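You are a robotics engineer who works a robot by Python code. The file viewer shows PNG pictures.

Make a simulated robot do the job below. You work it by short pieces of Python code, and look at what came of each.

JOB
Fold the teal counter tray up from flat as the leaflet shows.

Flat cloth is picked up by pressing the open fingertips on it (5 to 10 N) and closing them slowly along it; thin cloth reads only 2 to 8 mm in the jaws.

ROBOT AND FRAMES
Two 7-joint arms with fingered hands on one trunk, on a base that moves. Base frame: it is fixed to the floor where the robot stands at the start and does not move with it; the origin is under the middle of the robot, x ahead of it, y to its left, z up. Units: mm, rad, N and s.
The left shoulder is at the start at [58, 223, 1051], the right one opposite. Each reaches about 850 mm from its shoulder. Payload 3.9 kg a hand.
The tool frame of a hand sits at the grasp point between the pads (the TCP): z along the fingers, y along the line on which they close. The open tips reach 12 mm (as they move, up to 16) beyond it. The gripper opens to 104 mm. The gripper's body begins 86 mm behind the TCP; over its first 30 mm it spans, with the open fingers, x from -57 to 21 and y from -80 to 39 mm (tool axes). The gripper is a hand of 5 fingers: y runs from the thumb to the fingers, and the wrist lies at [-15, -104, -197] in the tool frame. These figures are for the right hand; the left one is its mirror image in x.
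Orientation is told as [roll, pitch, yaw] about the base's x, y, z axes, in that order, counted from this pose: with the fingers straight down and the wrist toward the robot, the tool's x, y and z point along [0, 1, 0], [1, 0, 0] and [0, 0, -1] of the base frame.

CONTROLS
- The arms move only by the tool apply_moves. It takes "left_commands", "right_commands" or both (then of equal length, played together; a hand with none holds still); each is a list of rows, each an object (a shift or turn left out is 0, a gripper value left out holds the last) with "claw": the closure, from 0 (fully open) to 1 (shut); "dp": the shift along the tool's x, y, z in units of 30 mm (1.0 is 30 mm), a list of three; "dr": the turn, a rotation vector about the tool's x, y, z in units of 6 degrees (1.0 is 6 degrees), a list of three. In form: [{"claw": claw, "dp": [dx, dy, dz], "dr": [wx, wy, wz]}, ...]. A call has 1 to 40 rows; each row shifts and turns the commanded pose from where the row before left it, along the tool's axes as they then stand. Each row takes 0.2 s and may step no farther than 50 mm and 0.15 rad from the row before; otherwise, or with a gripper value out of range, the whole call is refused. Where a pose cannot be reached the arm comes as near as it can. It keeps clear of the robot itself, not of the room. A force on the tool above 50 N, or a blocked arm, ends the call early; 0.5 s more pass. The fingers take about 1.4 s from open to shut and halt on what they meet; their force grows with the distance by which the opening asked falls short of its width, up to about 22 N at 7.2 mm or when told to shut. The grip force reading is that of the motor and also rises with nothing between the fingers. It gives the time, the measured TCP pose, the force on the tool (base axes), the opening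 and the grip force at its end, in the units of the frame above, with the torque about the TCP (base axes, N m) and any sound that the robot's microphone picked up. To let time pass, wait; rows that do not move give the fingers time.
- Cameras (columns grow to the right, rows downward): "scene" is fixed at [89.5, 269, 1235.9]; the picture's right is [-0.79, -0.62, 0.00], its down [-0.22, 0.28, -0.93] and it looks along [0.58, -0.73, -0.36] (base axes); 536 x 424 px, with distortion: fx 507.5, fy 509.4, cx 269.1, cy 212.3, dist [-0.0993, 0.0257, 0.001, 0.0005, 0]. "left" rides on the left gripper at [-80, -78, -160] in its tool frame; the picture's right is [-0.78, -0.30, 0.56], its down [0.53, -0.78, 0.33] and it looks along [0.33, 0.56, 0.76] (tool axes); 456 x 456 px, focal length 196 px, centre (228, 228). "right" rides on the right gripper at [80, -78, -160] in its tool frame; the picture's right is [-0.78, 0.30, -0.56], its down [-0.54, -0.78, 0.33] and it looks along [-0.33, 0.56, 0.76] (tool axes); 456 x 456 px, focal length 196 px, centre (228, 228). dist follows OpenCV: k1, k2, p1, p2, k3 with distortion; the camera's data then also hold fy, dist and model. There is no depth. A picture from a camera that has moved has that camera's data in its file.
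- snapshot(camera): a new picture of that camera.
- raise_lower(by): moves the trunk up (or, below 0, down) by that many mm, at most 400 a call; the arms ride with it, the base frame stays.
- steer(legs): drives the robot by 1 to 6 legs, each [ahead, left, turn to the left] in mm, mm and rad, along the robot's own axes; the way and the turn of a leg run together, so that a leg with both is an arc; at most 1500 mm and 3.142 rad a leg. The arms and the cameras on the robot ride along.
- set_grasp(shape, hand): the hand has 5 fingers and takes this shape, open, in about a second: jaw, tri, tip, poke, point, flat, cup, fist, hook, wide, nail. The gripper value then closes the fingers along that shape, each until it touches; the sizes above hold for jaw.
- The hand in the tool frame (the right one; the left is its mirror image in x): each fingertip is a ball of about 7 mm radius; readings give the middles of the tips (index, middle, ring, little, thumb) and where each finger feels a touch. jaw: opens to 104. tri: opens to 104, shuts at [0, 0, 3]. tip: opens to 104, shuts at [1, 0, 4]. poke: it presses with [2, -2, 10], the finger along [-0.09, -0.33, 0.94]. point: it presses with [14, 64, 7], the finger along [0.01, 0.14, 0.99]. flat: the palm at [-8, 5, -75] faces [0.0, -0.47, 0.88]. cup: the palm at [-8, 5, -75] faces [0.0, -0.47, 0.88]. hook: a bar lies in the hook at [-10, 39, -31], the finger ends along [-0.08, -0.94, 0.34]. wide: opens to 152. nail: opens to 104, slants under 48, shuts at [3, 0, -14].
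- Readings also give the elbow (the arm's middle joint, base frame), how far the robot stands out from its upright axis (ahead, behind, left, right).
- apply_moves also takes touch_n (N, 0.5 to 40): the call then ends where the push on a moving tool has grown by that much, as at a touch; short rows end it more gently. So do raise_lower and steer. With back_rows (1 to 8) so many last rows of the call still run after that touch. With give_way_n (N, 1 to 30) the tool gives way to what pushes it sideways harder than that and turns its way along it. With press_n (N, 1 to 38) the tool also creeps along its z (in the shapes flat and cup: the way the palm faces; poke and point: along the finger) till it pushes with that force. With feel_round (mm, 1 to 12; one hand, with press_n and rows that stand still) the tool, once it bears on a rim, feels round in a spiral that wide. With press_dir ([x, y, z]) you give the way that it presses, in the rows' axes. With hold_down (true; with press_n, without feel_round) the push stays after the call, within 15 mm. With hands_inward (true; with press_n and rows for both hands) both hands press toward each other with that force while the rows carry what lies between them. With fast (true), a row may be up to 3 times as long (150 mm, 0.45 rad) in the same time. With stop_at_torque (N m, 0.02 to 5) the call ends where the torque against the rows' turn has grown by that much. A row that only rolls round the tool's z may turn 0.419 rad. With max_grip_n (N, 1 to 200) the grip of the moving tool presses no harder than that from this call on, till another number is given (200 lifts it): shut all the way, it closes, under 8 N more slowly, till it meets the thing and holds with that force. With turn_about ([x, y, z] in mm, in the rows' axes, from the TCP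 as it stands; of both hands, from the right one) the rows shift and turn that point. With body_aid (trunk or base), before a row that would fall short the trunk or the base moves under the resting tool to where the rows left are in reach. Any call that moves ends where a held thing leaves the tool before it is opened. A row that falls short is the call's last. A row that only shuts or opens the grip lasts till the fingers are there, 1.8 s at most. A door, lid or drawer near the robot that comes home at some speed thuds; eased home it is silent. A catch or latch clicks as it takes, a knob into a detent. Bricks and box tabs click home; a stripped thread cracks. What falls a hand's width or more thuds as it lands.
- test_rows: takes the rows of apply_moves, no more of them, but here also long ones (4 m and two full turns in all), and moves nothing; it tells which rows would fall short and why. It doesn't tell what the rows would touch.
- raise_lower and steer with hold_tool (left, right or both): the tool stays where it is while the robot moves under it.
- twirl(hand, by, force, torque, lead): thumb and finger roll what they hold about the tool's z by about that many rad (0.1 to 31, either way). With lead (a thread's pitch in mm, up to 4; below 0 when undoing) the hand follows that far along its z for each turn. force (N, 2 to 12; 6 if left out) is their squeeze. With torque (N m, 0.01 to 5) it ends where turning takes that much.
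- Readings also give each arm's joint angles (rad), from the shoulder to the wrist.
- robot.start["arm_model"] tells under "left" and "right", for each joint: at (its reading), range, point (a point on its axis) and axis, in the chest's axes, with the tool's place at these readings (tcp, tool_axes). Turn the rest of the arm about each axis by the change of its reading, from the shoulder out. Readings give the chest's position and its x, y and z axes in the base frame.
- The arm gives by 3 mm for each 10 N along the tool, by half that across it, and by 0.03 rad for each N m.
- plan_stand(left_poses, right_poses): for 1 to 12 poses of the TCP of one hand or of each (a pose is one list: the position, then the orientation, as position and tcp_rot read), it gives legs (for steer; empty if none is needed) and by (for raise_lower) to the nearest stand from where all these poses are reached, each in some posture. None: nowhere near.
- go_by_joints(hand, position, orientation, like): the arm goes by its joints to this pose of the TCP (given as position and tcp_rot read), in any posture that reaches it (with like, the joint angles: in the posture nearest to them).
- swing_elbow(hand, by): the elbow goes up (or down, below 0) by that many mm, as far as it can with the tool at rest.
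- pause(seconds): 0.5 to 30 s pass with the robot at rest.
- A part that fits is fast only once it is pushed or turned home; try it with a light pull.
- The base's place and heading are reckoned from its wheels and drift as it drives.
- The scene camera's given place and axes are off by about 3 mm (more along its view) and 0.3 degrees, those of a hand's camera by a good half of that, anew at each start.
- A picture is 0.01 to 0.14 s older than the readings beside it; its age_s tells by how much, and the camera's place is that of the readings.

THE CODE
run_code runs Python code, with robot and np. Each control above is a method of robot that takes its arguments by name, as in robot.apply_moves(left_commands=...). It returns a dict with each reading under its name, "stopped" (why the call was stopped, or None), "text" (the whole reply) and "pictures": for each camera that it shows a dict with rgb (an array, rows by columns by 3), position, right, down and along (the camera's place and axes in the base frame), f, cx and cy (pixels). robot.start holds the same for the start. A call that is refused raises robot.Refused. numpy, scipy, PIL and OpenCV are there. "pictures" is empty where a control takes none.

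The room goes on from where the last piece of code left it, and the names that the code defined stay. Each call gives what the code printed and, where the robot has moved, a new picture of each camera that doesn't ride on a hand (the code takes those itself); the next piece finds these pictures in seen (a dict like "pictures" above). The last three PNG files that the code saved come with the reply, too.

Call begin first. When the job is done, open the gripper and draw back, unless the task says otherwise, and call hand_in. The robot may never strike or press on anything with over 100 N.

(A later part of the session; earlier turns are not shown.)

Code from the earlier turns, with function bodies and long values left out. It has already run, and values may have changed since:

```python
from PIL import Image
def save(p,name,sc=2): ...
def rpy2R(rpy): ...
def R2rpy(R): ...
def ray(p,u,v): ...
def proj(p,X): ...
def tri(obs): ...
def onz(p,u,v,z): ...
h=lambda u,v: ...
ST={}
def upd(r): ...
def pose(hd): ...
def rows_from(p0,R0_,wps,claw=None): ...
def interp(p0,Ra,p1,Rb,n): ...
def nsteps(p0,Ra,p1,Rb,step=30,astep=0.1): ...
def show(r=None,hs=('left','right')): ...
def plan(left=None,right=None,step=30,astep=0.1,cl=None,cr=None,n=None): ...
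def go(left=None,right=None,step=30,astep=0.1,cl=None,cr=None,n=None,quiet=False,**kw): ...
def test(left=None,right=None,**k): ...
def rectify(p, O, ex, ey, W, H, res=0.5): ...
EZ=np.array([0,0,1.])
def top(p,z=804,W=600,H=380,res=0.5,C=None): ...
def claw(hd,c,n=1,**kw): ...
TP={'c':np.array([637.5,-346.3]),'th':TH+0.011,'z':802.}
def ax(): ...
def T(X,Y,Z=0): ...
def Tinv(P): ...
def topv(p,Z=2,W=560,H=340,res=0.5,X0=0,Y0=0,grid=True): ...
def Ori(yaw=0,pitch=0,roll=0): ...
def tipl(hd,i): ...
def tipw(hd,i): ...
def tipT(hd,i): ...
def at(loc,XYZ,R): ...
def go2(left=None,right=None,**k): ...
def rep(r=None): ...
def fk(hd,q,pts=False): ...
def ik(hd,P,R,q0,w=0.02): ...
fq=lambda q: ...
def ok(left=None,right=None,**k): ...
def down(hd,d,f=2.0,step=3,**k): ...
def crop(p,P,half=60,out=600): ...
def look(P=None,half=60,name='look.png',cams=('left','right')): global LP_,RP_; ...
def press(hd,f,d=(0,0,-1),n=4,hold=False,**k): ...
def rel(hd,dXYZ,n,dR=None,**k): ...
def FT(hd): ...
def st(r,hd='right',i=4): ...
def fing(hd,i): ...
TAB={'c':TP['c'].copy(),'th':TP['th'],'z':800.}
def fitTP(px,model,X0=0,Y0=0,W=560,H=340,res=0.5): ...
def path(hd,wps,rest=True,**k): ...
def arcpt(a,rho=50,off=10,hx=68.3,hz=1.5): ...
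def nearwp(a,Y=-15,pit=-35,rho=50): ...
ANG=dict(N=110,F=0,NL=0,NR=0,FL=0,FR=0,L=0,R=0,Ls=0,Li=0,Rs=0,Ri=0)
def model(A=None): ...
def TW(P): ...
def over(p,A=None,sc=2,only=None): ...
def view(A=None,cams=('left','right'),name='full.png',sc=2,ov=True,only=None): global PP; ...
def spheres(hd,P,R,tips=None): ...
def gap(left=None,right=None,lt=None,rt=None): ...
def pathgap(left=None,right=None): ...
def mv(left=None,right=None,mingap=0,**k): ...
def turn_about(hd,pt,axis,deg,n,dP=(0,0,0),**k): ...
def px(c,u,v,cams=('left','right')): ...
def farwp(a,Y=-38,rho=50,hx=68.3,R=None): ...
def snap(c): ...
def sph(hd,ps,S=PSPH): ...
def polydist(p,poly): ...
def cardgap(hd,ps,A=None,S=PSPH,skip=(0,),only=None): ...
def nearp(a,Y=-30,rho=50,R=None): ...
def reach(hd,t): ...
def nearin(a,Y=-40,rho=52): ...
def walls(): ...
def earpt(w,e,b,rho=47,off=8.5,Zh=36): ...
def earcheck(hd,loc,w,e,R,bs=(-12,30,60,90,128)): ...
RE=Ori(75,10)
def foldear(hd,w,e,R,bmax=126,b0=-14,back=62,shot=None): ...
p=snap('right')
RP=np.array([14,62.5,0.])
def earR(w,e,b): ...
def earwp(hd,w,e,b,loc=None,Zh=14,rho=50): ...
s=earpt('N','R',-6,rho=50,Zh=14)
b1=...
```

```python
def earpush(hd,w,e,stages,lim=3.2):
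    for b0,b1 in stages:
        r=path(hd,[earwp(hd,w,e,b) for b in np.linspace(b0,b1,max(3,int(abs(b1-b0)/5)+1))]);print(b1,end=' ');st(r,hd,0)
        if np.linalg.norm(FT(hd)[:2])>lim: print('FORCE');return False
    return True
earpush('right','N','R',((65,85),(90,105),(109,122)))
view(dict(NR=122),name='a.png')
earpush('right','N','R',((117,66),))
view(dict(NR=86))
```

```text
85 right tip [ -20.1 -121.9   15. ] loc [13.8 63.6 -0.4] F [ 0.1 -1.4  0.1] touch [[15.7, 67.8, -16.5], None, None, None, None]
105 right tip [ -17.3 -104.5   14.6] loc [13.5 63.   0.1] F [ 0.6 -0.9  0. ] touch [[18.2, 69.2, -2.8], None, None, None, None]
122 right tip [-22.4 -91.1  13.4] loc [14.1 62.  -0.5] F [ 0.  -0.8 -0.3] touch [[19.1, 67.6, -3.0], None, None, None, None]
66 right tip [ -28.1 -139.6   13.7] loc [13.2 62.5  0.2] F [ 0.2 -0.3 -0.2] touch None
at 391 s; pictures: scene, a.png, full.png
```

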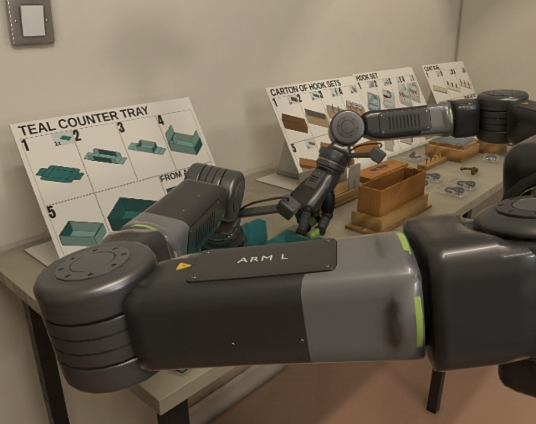

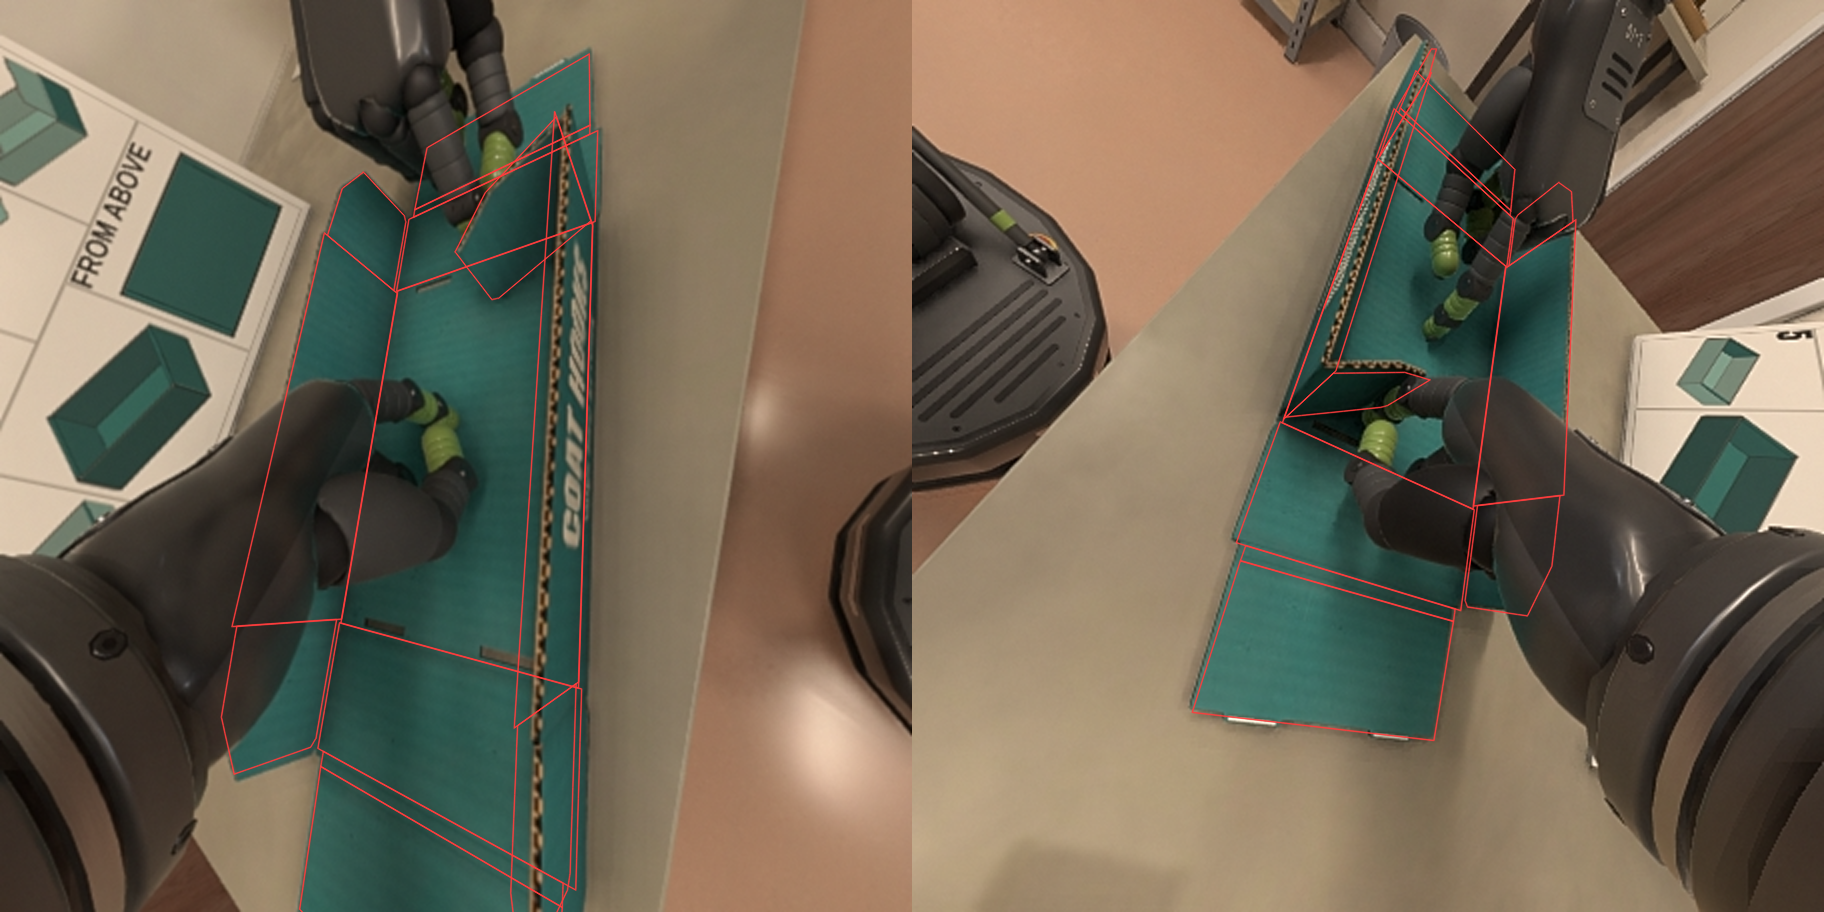

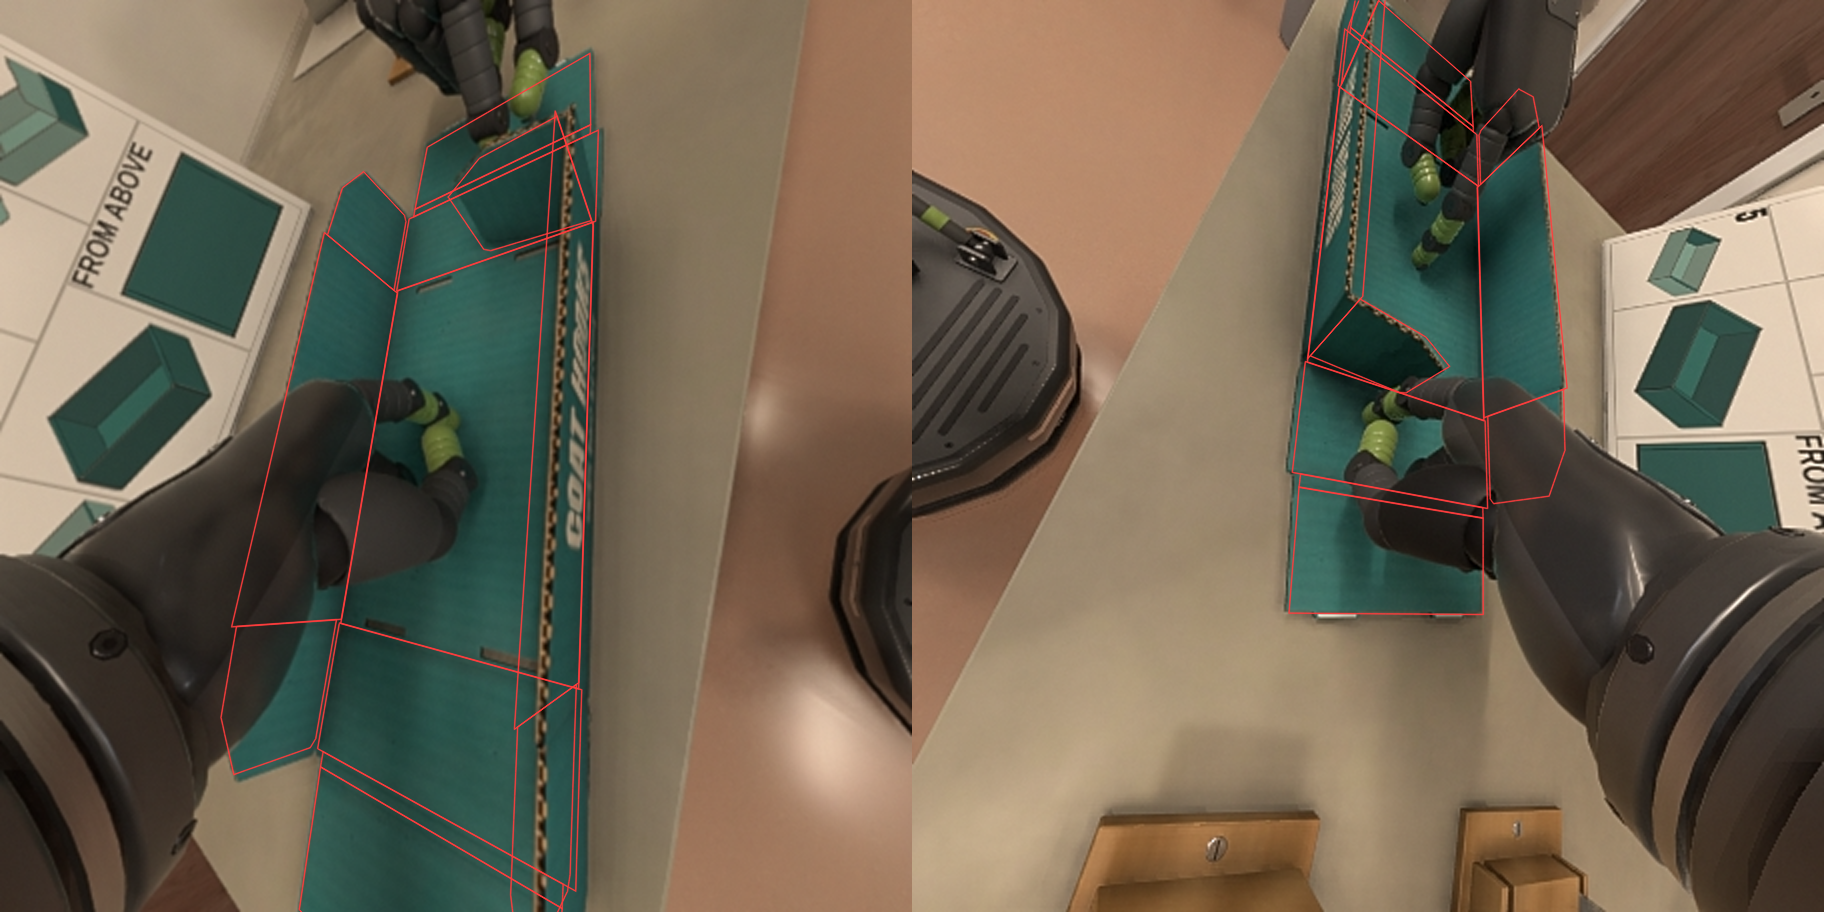

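```python
ANG.update(NR=85,N=88)
def earR(w,e,b):
    f=np.clip(b/90,0,1)
    yaw=(35+45*f) if w=='N' else (68+10*np.clip(b/60,0,1)-18*np.clip((b-60)/60,0,1))
    return Ori(yaw*(1 if e=='R' else -1),5)
def earwp(hd,w,e,b,loc=None,Zh=14,rho=None):
    if rho is None: rho=50 if w=='N' else 55-5*np.clip(b/40,0,1)
    loc=(RP if hd=='right' else RP*[-1,1,1]) if loc is None else loc
    return at(loc,earpt(w,e,b,rho=rho,Zh=Zh),earR(w,e,b))
for b in(-12,0,15,30,60,90,122):
    t=earwp('right','F','R',b);print(b,cardgap('right',t,{'FR':max(b,0)},skip=(0,1,2)),gap(None,t)[0].round(),reach('right',t))
r=rel('right',(0,0,75),5)
t=earwp('right','F','R',-10)
print(ok(right=(t[0]+EZ*72,t[1])))
```

```text
-12 (2.7, 4, 'FR') 156.0 ([1.64, 0.36, -1.57, 0.63, 2.07, -1.27, -1.2], np.float64(0.001))
0 (5.9, 4, 'FR') 154.0 ([1.64, 0.42, -1.58, 0.75, 2.06, -1.24, -1.15], np.float64(0.001))
15 (6.1, 4, 'FR') 147.0 ([1.64, 0.46, -1.58, 0.82, 2.06, -1.24, -1.16], np.float64(0.001))
30 (7.9, 4, 'FR') 138.0 ([1.64, 0.49, -1.58, 0.88, 2.06, -1.25, -1.17], np.float64(0.001))
60 (16.4, 4, 'FR') 117.0 ([1.64, 0.51, -1.58, 0.97, 2.06, -1.25, -1.19], np.float64(0.0))
90 (19.4, 4, 'NR') 92.0 ([1.67, 0.6, -1.64, 1.24, 1.99, -1.08, -0.88], np.float64(0.0))
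122 (2.7, 4, 'NR') 66.0 ([1.7, 0.61, -1.7, 1.38, 1.88, -0.95, -0.57], np.float64(0.0))
True
at 392 s; pictures: scene
```

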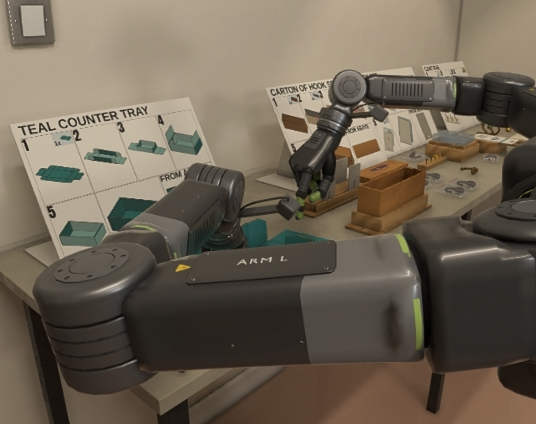

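```python
def earR(w,e,b):
    f=np.clip(b/90,0,1)
    yaw=(35+45*f) if w=='N' else (70+8*np.clip(b/60,0,1)-6*np.clip((b-60)/60,0,1))
    return Ori(yaw*(1 if e=='R' else -1),5)
print(cardgap('right',earwp('right','F','R',122),{'FR':122},skip=(0,1,2)))
t=earwp('right','F','R',-10)
mv(right=(t[0]+EZ*72,t[1]));r=mv(right=t,step=15);st(r,'right',0)
if earpush('right','F','R',((-5,15),(20,40),(45,70),(75,100),(105,122))):
    view(dict(FR=122),name='a.png')
    earpush('right','F','R',((117,66),))
view(dict(FR=85))
```

```text
(7.1, 4, 'NR')
right tip [  88.5 -164.8   12.4] loc [13.2 62.5  0.2] F [ 0.3 -0.1 -0.3] touch None
15 right tip [  64.7 -163.7   14.6] loc [12.7 61.6  0.1] F [0.  0.1 0.8] touch [[20.3, 54.6, -35.6], None, None, None, None]
40 right tip [  47.  -154.9   15.4] loc [13.8 61.3 -0.6] F [ 1.  -0.   0.5] touch [[21.2, 63.6, -16.6], None, None, None, None]
70 right tip [  25.3 -135.5   14.9] loc [13.8 61.3 -0.6] F [0.1 0.4 0.7] touch [[19.2, 67.8, -2.9], None, None, None, None]
100 right tip [  20.7 -109.9   15.2] loc [14.1 62.9 -0.5] F [-0.2 -0.5  0.2] touch [[11.8, 70.3, -2.9], None, None, None, None]
122 right tip [ 22.4 -90.4  13.1] loc [14.1 62.9 -0.5] F [ 0.1 -1.3  0. ] touch [[10.4, 69.3, -4.7], None, None, None, None]
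66 right tip [  27.3 -135.5   15.2] loc [14.1 62.9 -0.5] F [0.  0.1 0.4] touch None
at 411 s; pictures: scene, a.png, full.png
```

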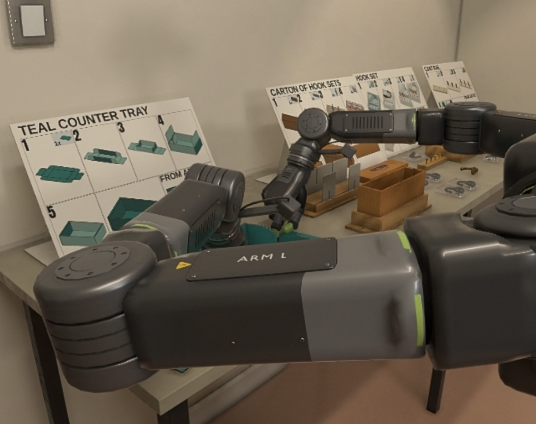

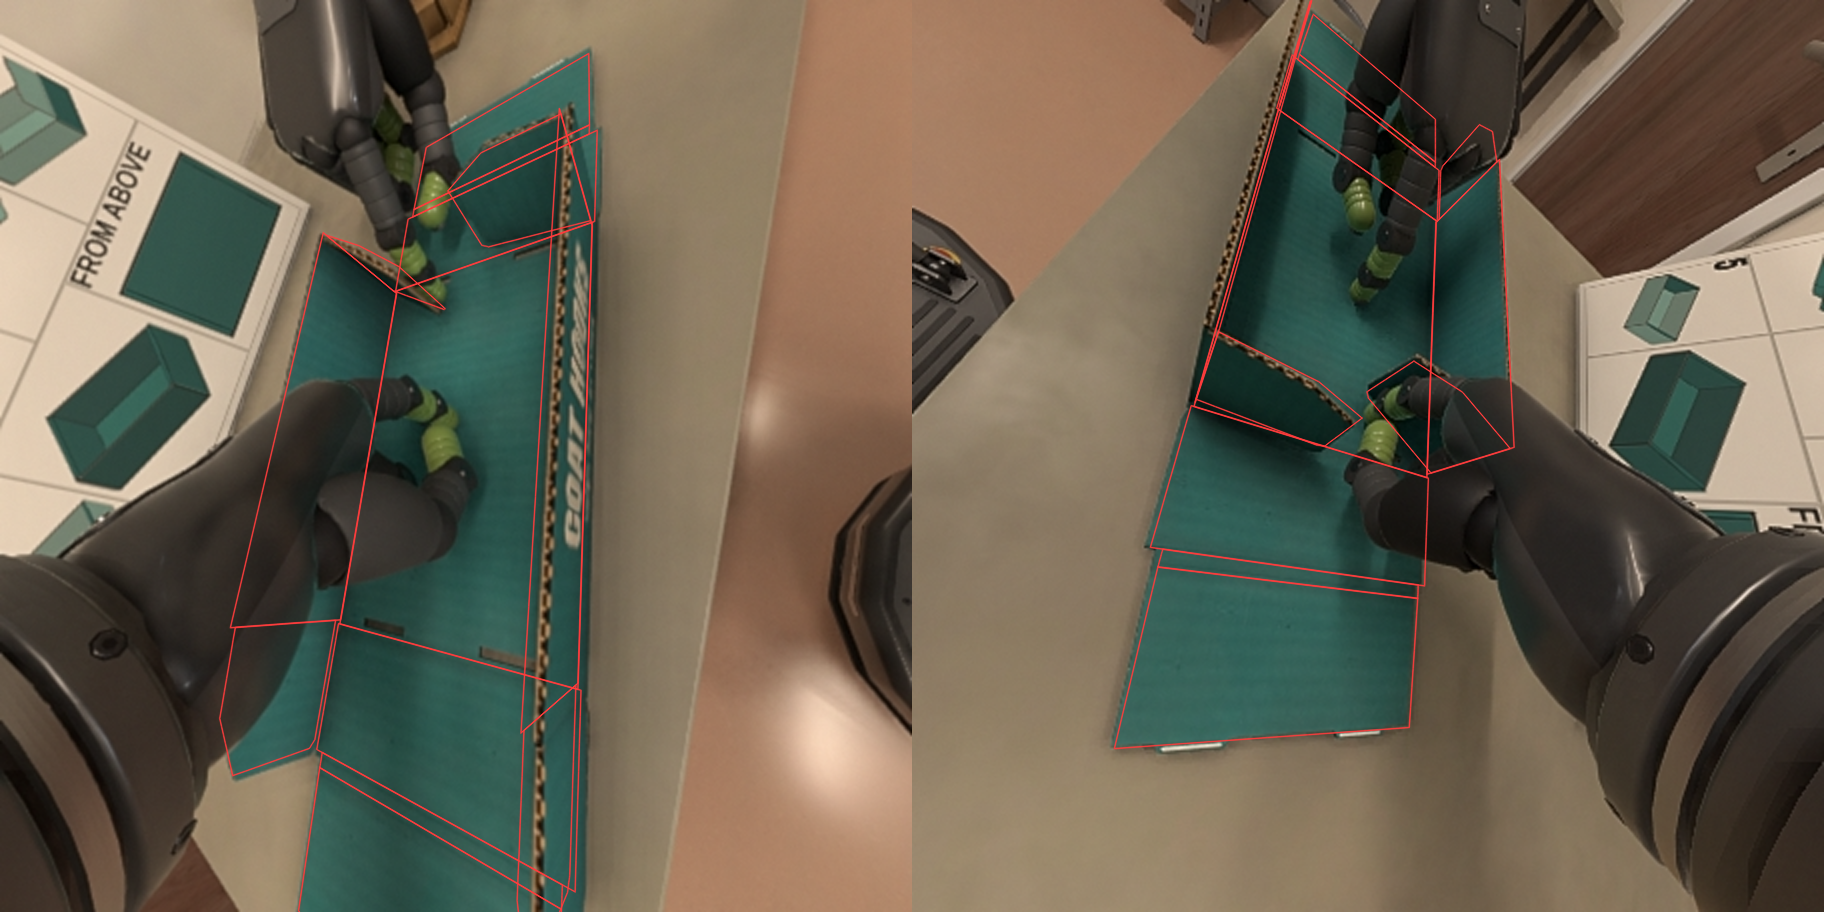

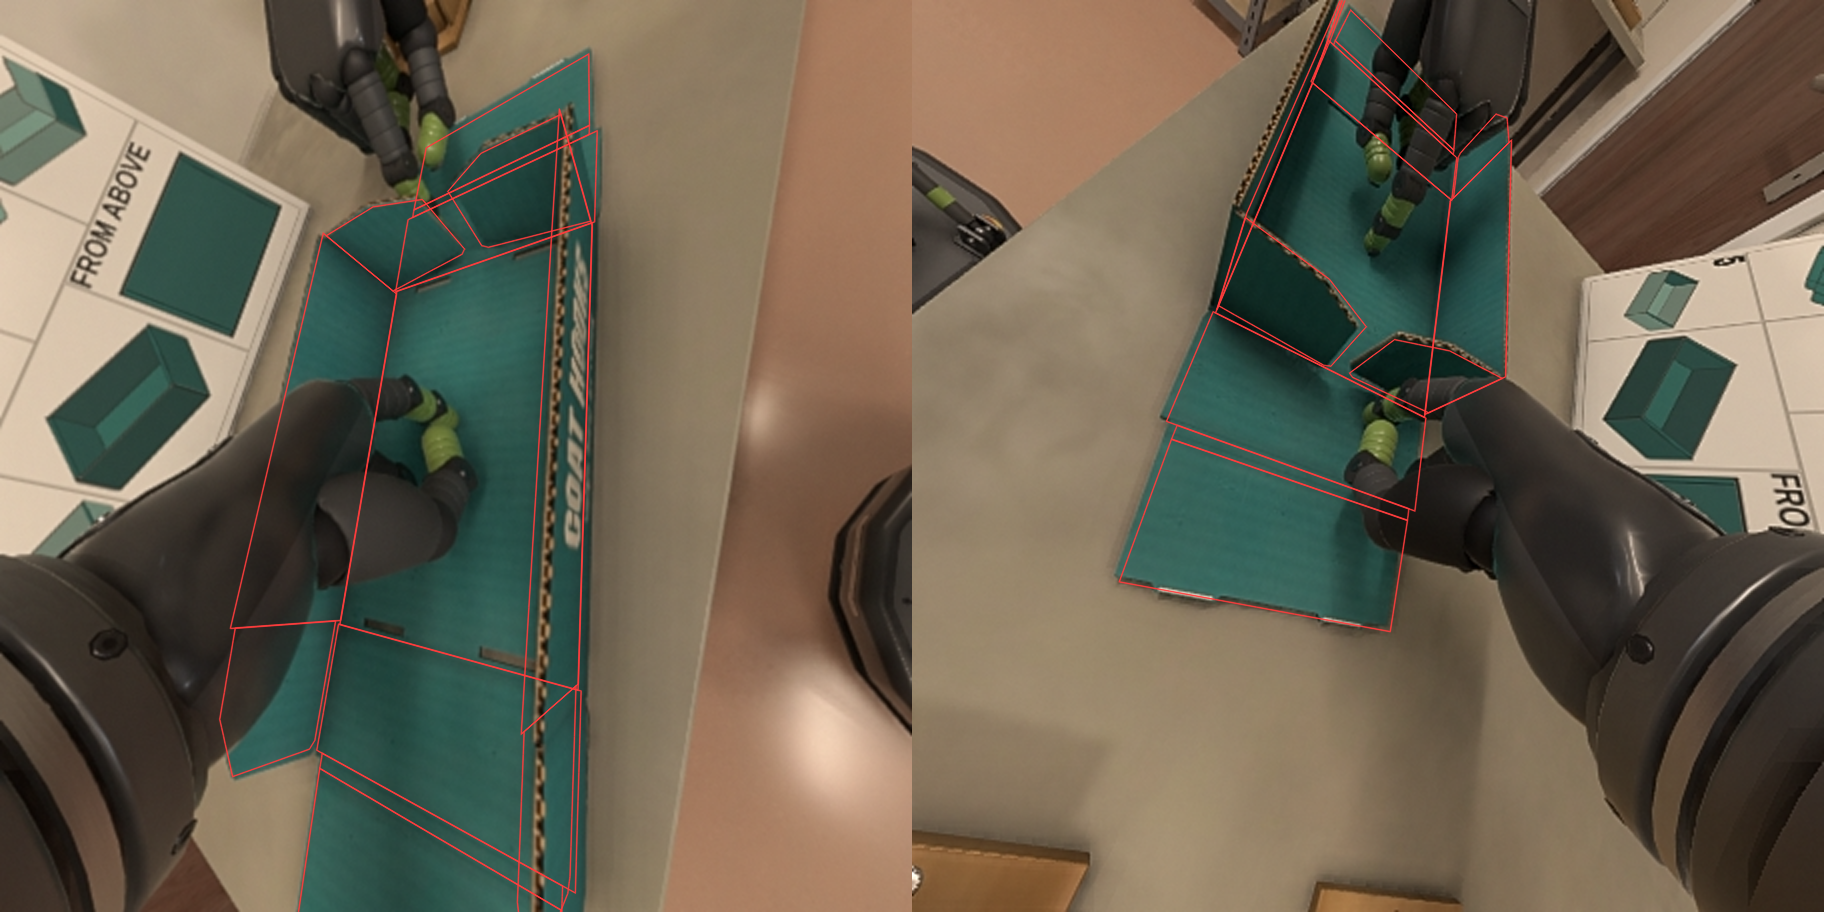

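```python
ANG.update(FR=85,N=87)
r=rel('right',(0,-5,80),5)
r=rel('left',(0,0,85),6)
LPn=RP*[-1,1,1]
th_=at(RP,(2,5,8),Ori(55,3));print(cardgap('right',th_,skip=(0,1)))
for w in'NF':
  for b in(-10,15,60,90,122):
    t=earwp('left',w,'L',b);print(w,b,cardgap('left',t,{w+'L':max(b,0),**({'NL':85} if w=='F' else {})},skip=(0,1,2)),gap(t,th_)[0].round(),reach('left',t))
t=earwp('left','N','L',-10)
mv(left=(t[0]+EZ*80,t[1]))
mv(right=at(RP,(2,5,95),Ori(55,3)))
mv(right=at(tipl('right',0),(2,5,17),Ori(55,3)),step=15)
r=press('right',18,n=14,hold=True);st(r,'right',0)
view()
```

```text
(12.7, 6, 'N')
N -10 (21.9, 8, 'NL') 157.0 ([1.43, 1.28, -1.44, 2.43, 1.01, -1.13, 0.82], np.float64(0.0))
N 15 (19.4, 8, 'NL') 150.0 ([1.46, 1.29, -1.45, 2.3, 1.15, -1.03, 0.54], np.float64(0.0))
N 60 (25.2, 4, 'NL') 122.0 ([1.46, 1.15, -1.4, 1.97, 1.54, -1.0, -0.16], np.float64(0.0))
N 90 (24.0, 4, 'NL') 95.0 ([1.42, 1.0, -1.32, 1.77, 1.69, -1.11, -0.53], np.float64(0.0))
N 122 (15.7, 4, 'NL') 69.0 ([1.43, 0.94, -1.33, 1.77, 1.64, -1.1, -0.45], np.float64(0.0))
F -10 (3.4, 4, 'FL') 160.0 ([1.43, 0.89, -1.25, 1.37, 1.7, -1.17, -0.66], np.float64(0.0))
F 15 (6.4, 4, 'FL') 151.0 ([1.42, 0.94, -1.26, 1.46, 1.72, -1.16, -0.65], np.float64(0.0))
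F 60 (16.4, 4, 'FL') 121.0 ([1.41, 0.95, -1.27, 1.55, 1.73, -1.17, -0.66], np.float64(0.0))
F 90 (22.1, 4, 'NL') 95.0 ([1.43, 0.94, -1.31, 1.64, 1.67, -1.12, -0.5], np.float64(0.0))
F 122 (7.8, 4, 'NL') 69.0 ([1.45, 0.89, -1.33, 1.66, 1.6, -1.09, -0.37], np.float64(0.0))
right tip [ 5.8 11.4  7.1] loc [14.5 65.2 -0.2] F [-1.  -0.2 18.4] touch [[16.5, 69.1, 3.5], None, None, None, None]
at 424 s; pictures: scene, full.png
```

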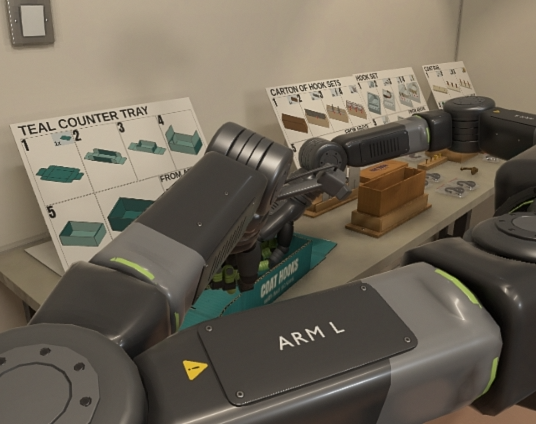

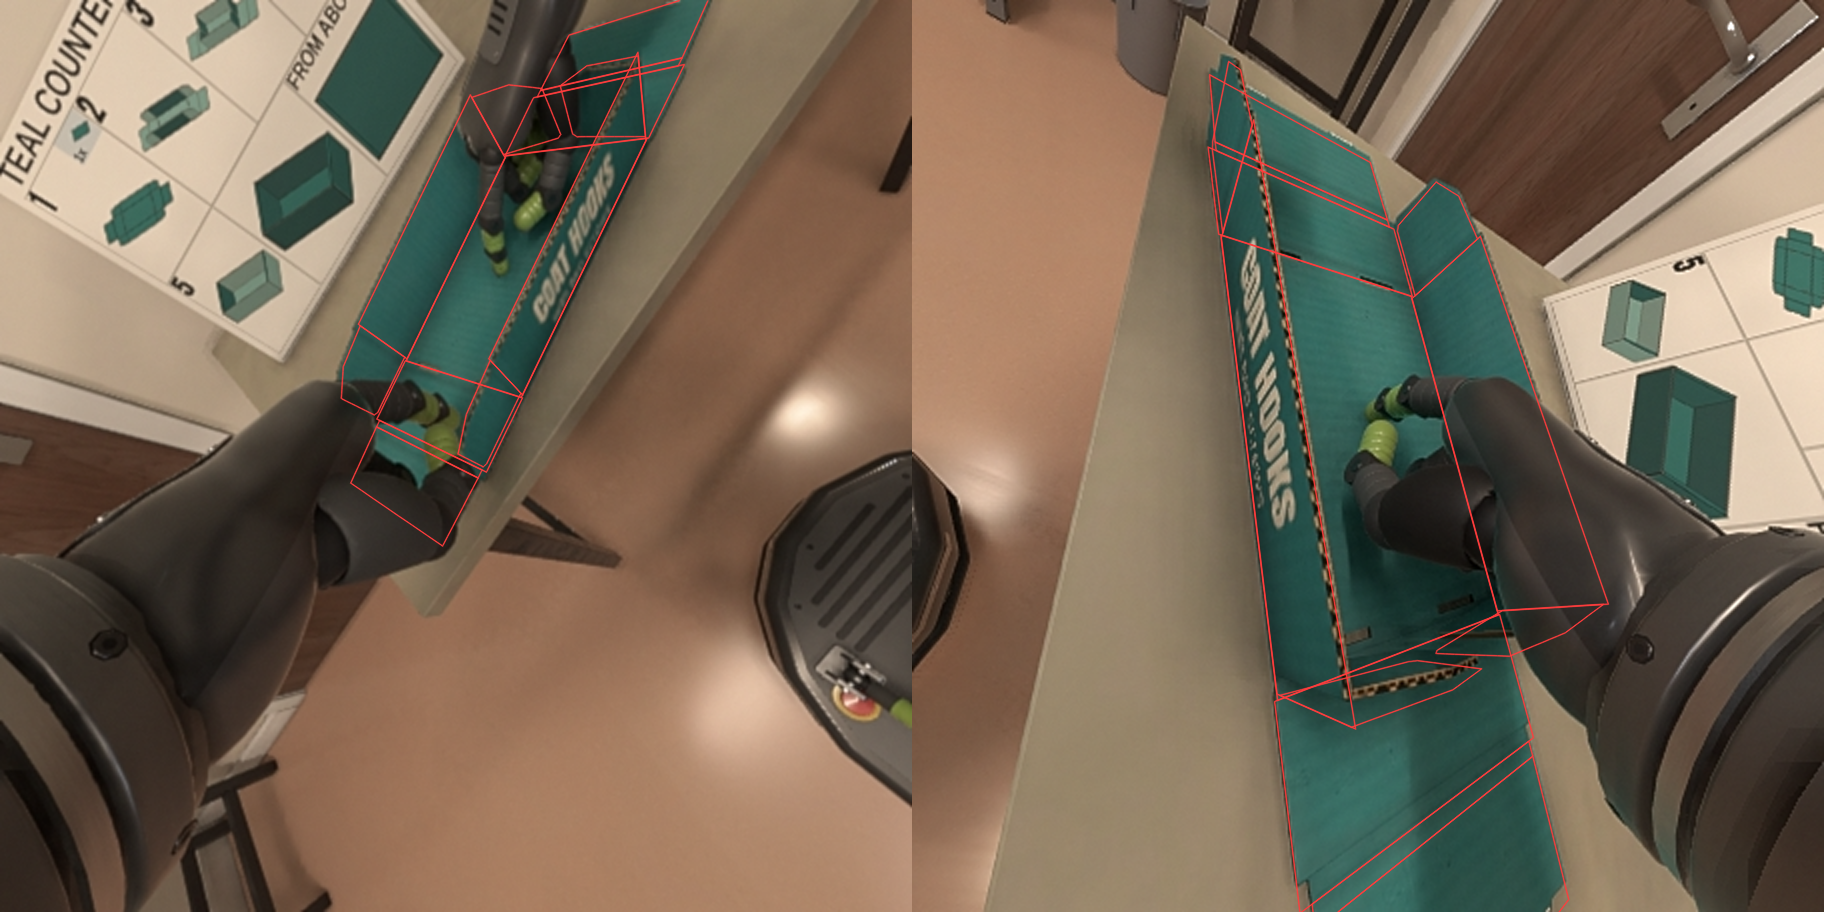

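```python
Image.fromarray(topv(PP['right'],Z=2.5,H=240)).save('a.png')
TP['c']=T(0,2.5)[:2]
t=earwp('left','N','L',-10)
r=mv(left=t,step=15);st(r,'left',0)
if earpush('left','N','L',((-5,15),(20,40),(45,70),(75,100),(105,122))):
    earpush('left','N','L',((117,66),))
view(dict(NL=85))
```

```text
left tip [-85.5 156.5  11.6] loc [-13.7  64.1   0.1] F [ 0.3 -0.1 -0.3] touch None
15 left tip [-67.7 160.   17. ] loc [-13.2  62.1  -0.4] F [-1.4  0.2 -0.8] touch [[-9.8, 67.4, -17.9], None, None, None, None]
40 left tip [-43.2 155.5  15.4] loc [-14.4  63.   -2. ] F [-0.5  1.  -0.7] touch [[-11.3, 71.2, -4.4], None, None, None, None]
70 left tip [-25.5 133.6  13. ] loc [-14.2  63.7  -0.3] F [ 0.2 -0.1  0. ] touch [[-12.2, 70.8, -3.1], None, None, None, None]
100 left tip [-19.3 108.8  14.2] loc [-14.3  61.1   0.6] F [ 0.2 -0.4 -0.7] touch [[-18.7, 67.1, -1.3], None, None, None, None]
122 left tip [-24.7  92.5  13.4] loc [-14.8  61.1   0.2] F [-0.1  0.1  0.3] touch [[-18.5, 67.0, -2.0], None, None, None, None]
66 left tip [-28.6 136.9  15.8] loc [-14.1  63.3  -0.2] F [-0.1 -0.3  0.4] touch None
at 442 s; pictures: scene, a.png, full.png
```

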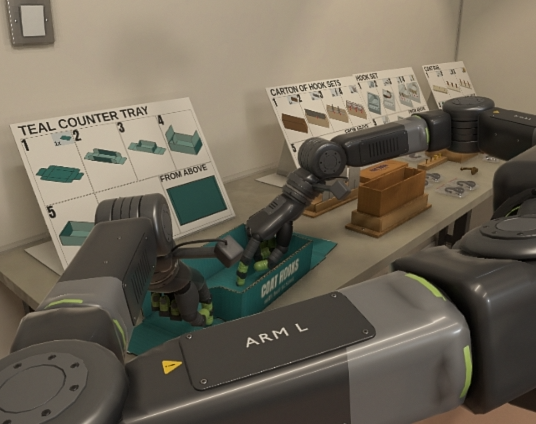

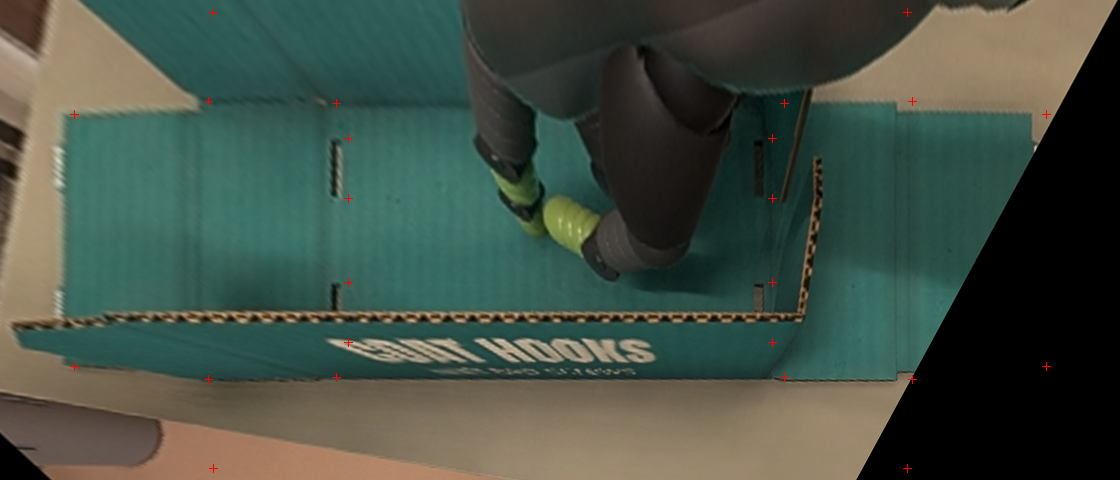

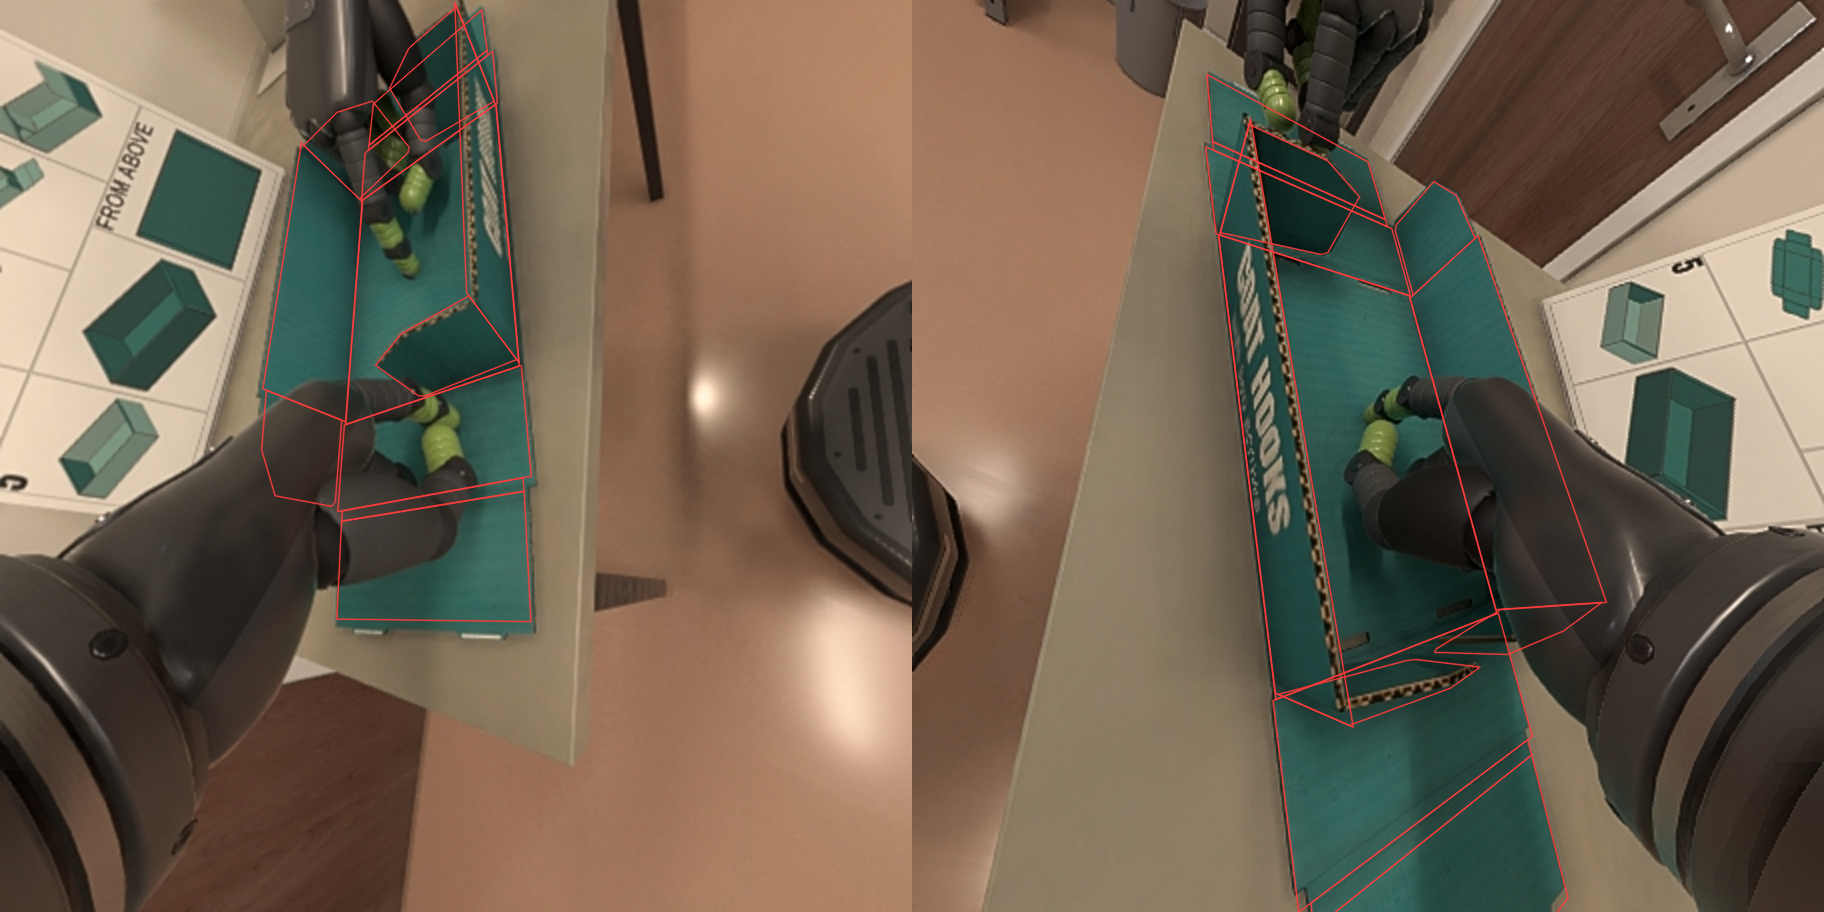

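```python
ANG['NL']=84;TP['c']=T(0,2.5)[:2]
r=rel('left',(0,5,75),5)
t=earwp('left','F','L',-10)
mv(left=(t[0]+EZ*72,t[1]));r=mv(left=t,step=15);st(r,'left',0)
if earpush('left','F','L',((-5,15),(20,40),(45,70),(75,100),(105,122))):
    earpush('left','F','L',((117,66),))
r=rel('left',(0,5,80),5)
view(dict(FL=85))
Image.fromarray(np.vstack([topv(PP['right'],Z=2.5,H=240),topv(PP['left'],Z=2.5,H=240),topv(PP['left'],Z=62,H=240)])).save('a.png')
```

```text
left tip [ 87.  162.7  12.2] loc [-14.1  63.3  -0.2] F [ 0.1 -0.4  0.1] touch None
15 left tip [ 66.7 163.6  16. ] loc [-12.9  62.3   0.4] F [ 0.2  1.6 -0.5] touch [[-20.2, 53.6, -35.2], None, None, None, None]
40 left tip [ 44.  152.6  13.9] loc [-14.1  62.6  -0.4] F [ 1.3  0.6 -0.4] touch [[-21.5, 63.7, -17.5], None, None, None, None]
70 left tip [ 25.  135.4  15.5] loc [-13.9  61.7  -0.5] F [0.2 0.7 1.3] touch [[-18.3, 68.1, -3.0], None, None, None, None]
100 left tip [ 21.6 110.3  13.5] loc [-13.5  63.6  -0.7] F [-1.2  0.9  0.5] touch [[-10.7, 70.3, -3.4], None, None, None, None]
122 left tip [23.7 90.1 13.1] loc [-13.6  62.1   0.3] F [-0.4  0.4  0. ] touch [[-10.9, 69.8, -2.7], None, None, None, None]
66 left tip [ 28.  137.5  14.5] loc [-13.6  63.    0. ] F [ 1.2  0.3 -0.2] touch None
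at 462 s; pictures: scene, full.png, a.png
```

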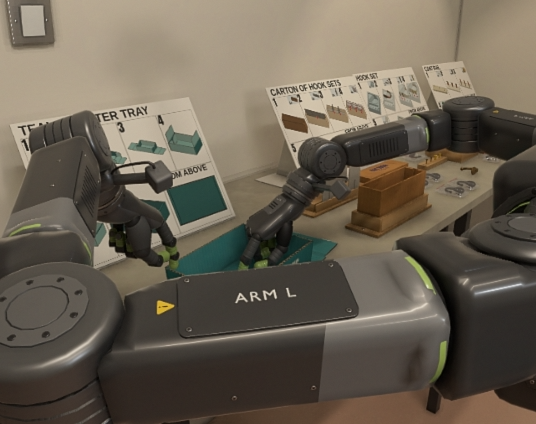

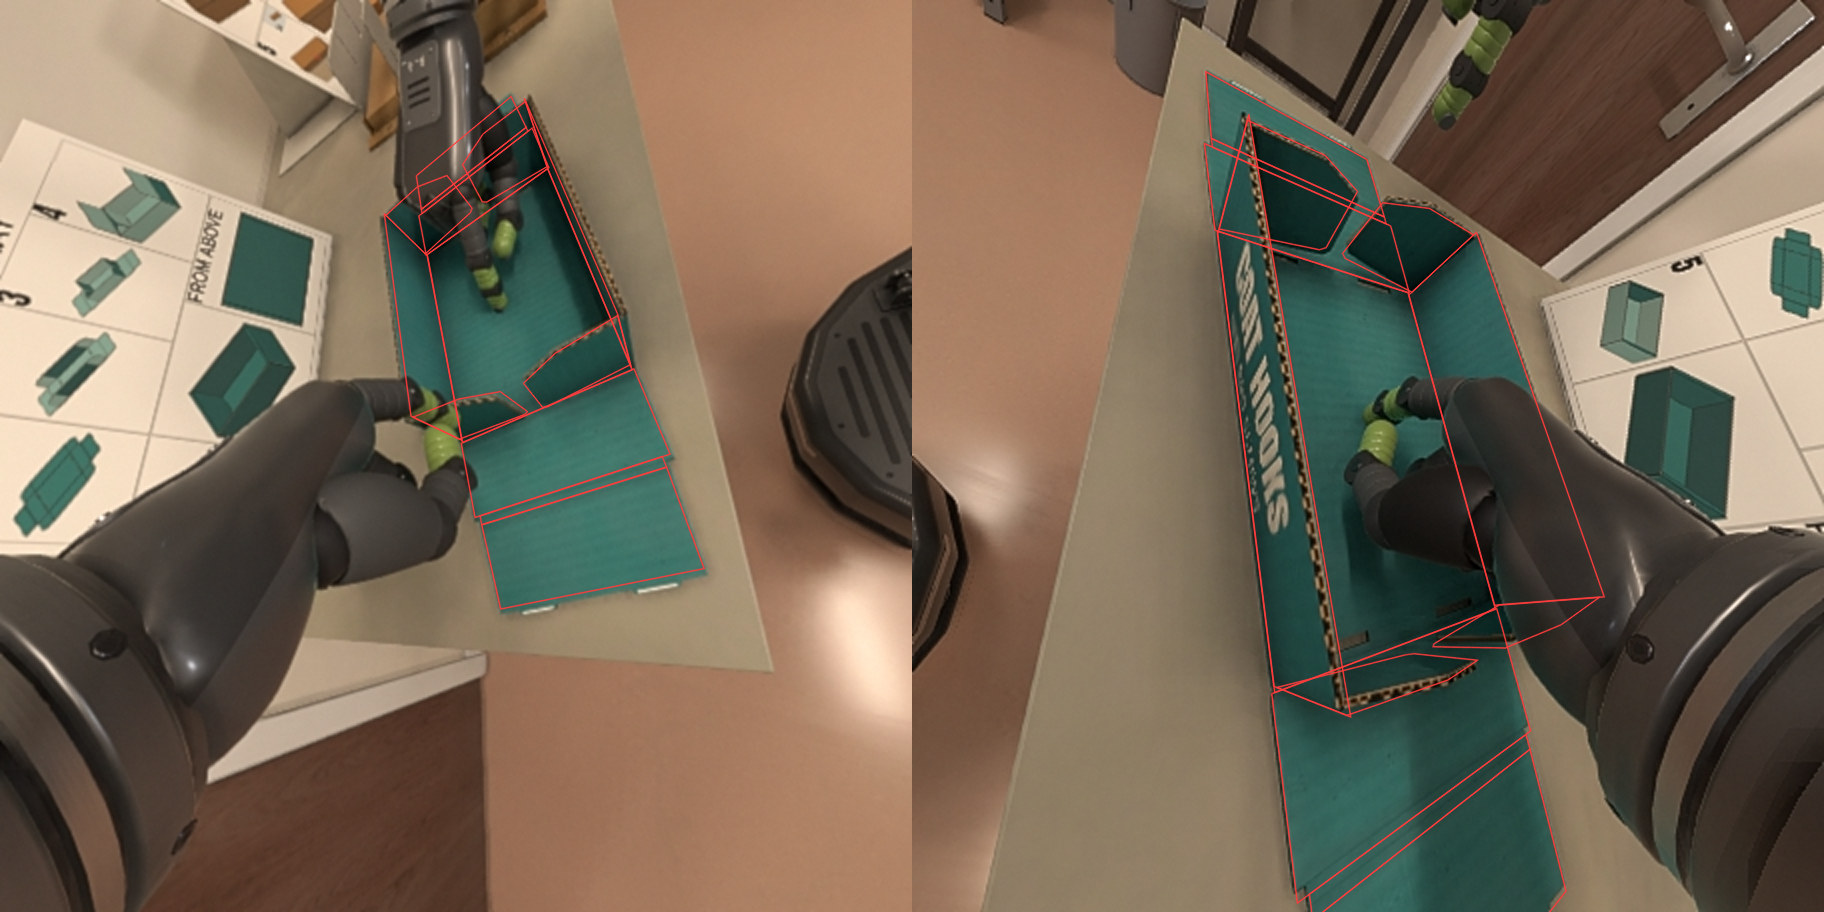

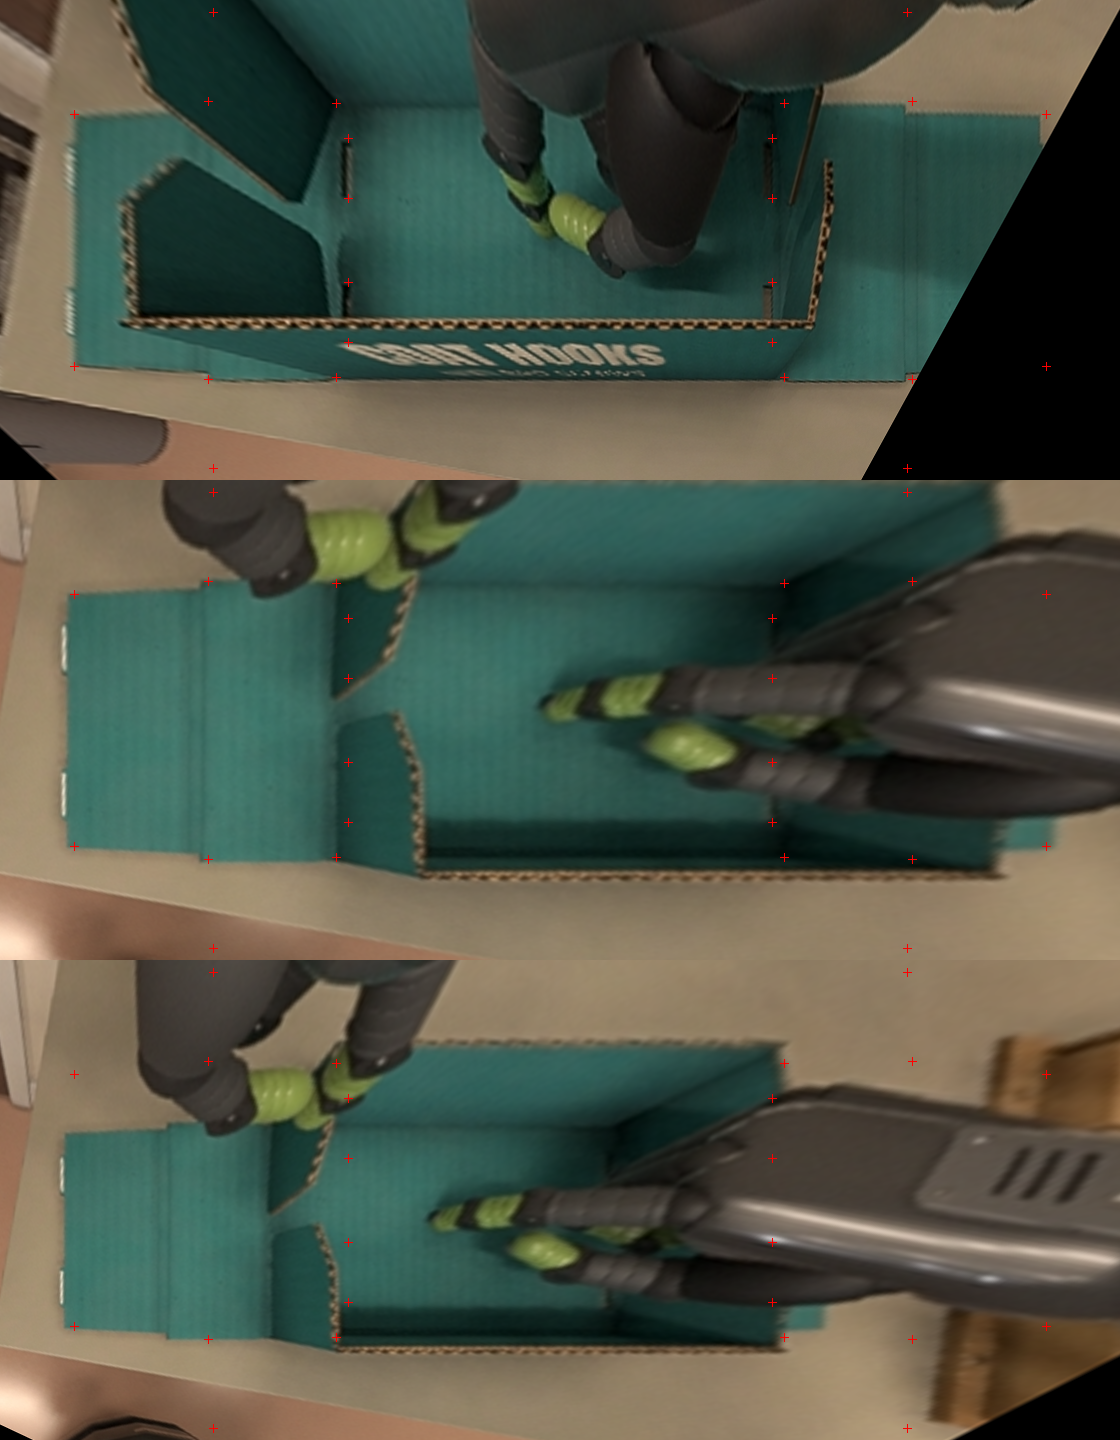

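```python
ANG.update(FL=82,NL=84,NR=83,FR=83,N=85,F=84);TP['c']=T(-0.5,1.5)[:2]
r=rel('right',(0,0,90),6)
mv(left=(T(-20,290,130),Ori(-45,-5)))
mv(right=(T(-73,10,115),Ori(8,-5)))
upd(robot.set_grasp(shape='jaw',hand='right'));r=claw('right',0.55,2)
upd(robot.set_grasp(shape='nail',hand='left'));r=claw('left',0.5,2);print(ST['left_fingertips'])
view()
Image.fromarray(np.vstack([topv(PP['right'],Z=2.5,H=240),topv(PP['right'],Z=63.5,H=240)])).save('a.png')
```

```text
[[0.3, 29.0, -9.3], [8.7, -4.1, -49.2], [24.8, -7.7, -57.0], [36.5, -7.9, -62.9], [0.4, -28.9, -11.8]]
at 475 s; pictures: scene, full.png, a.png
```

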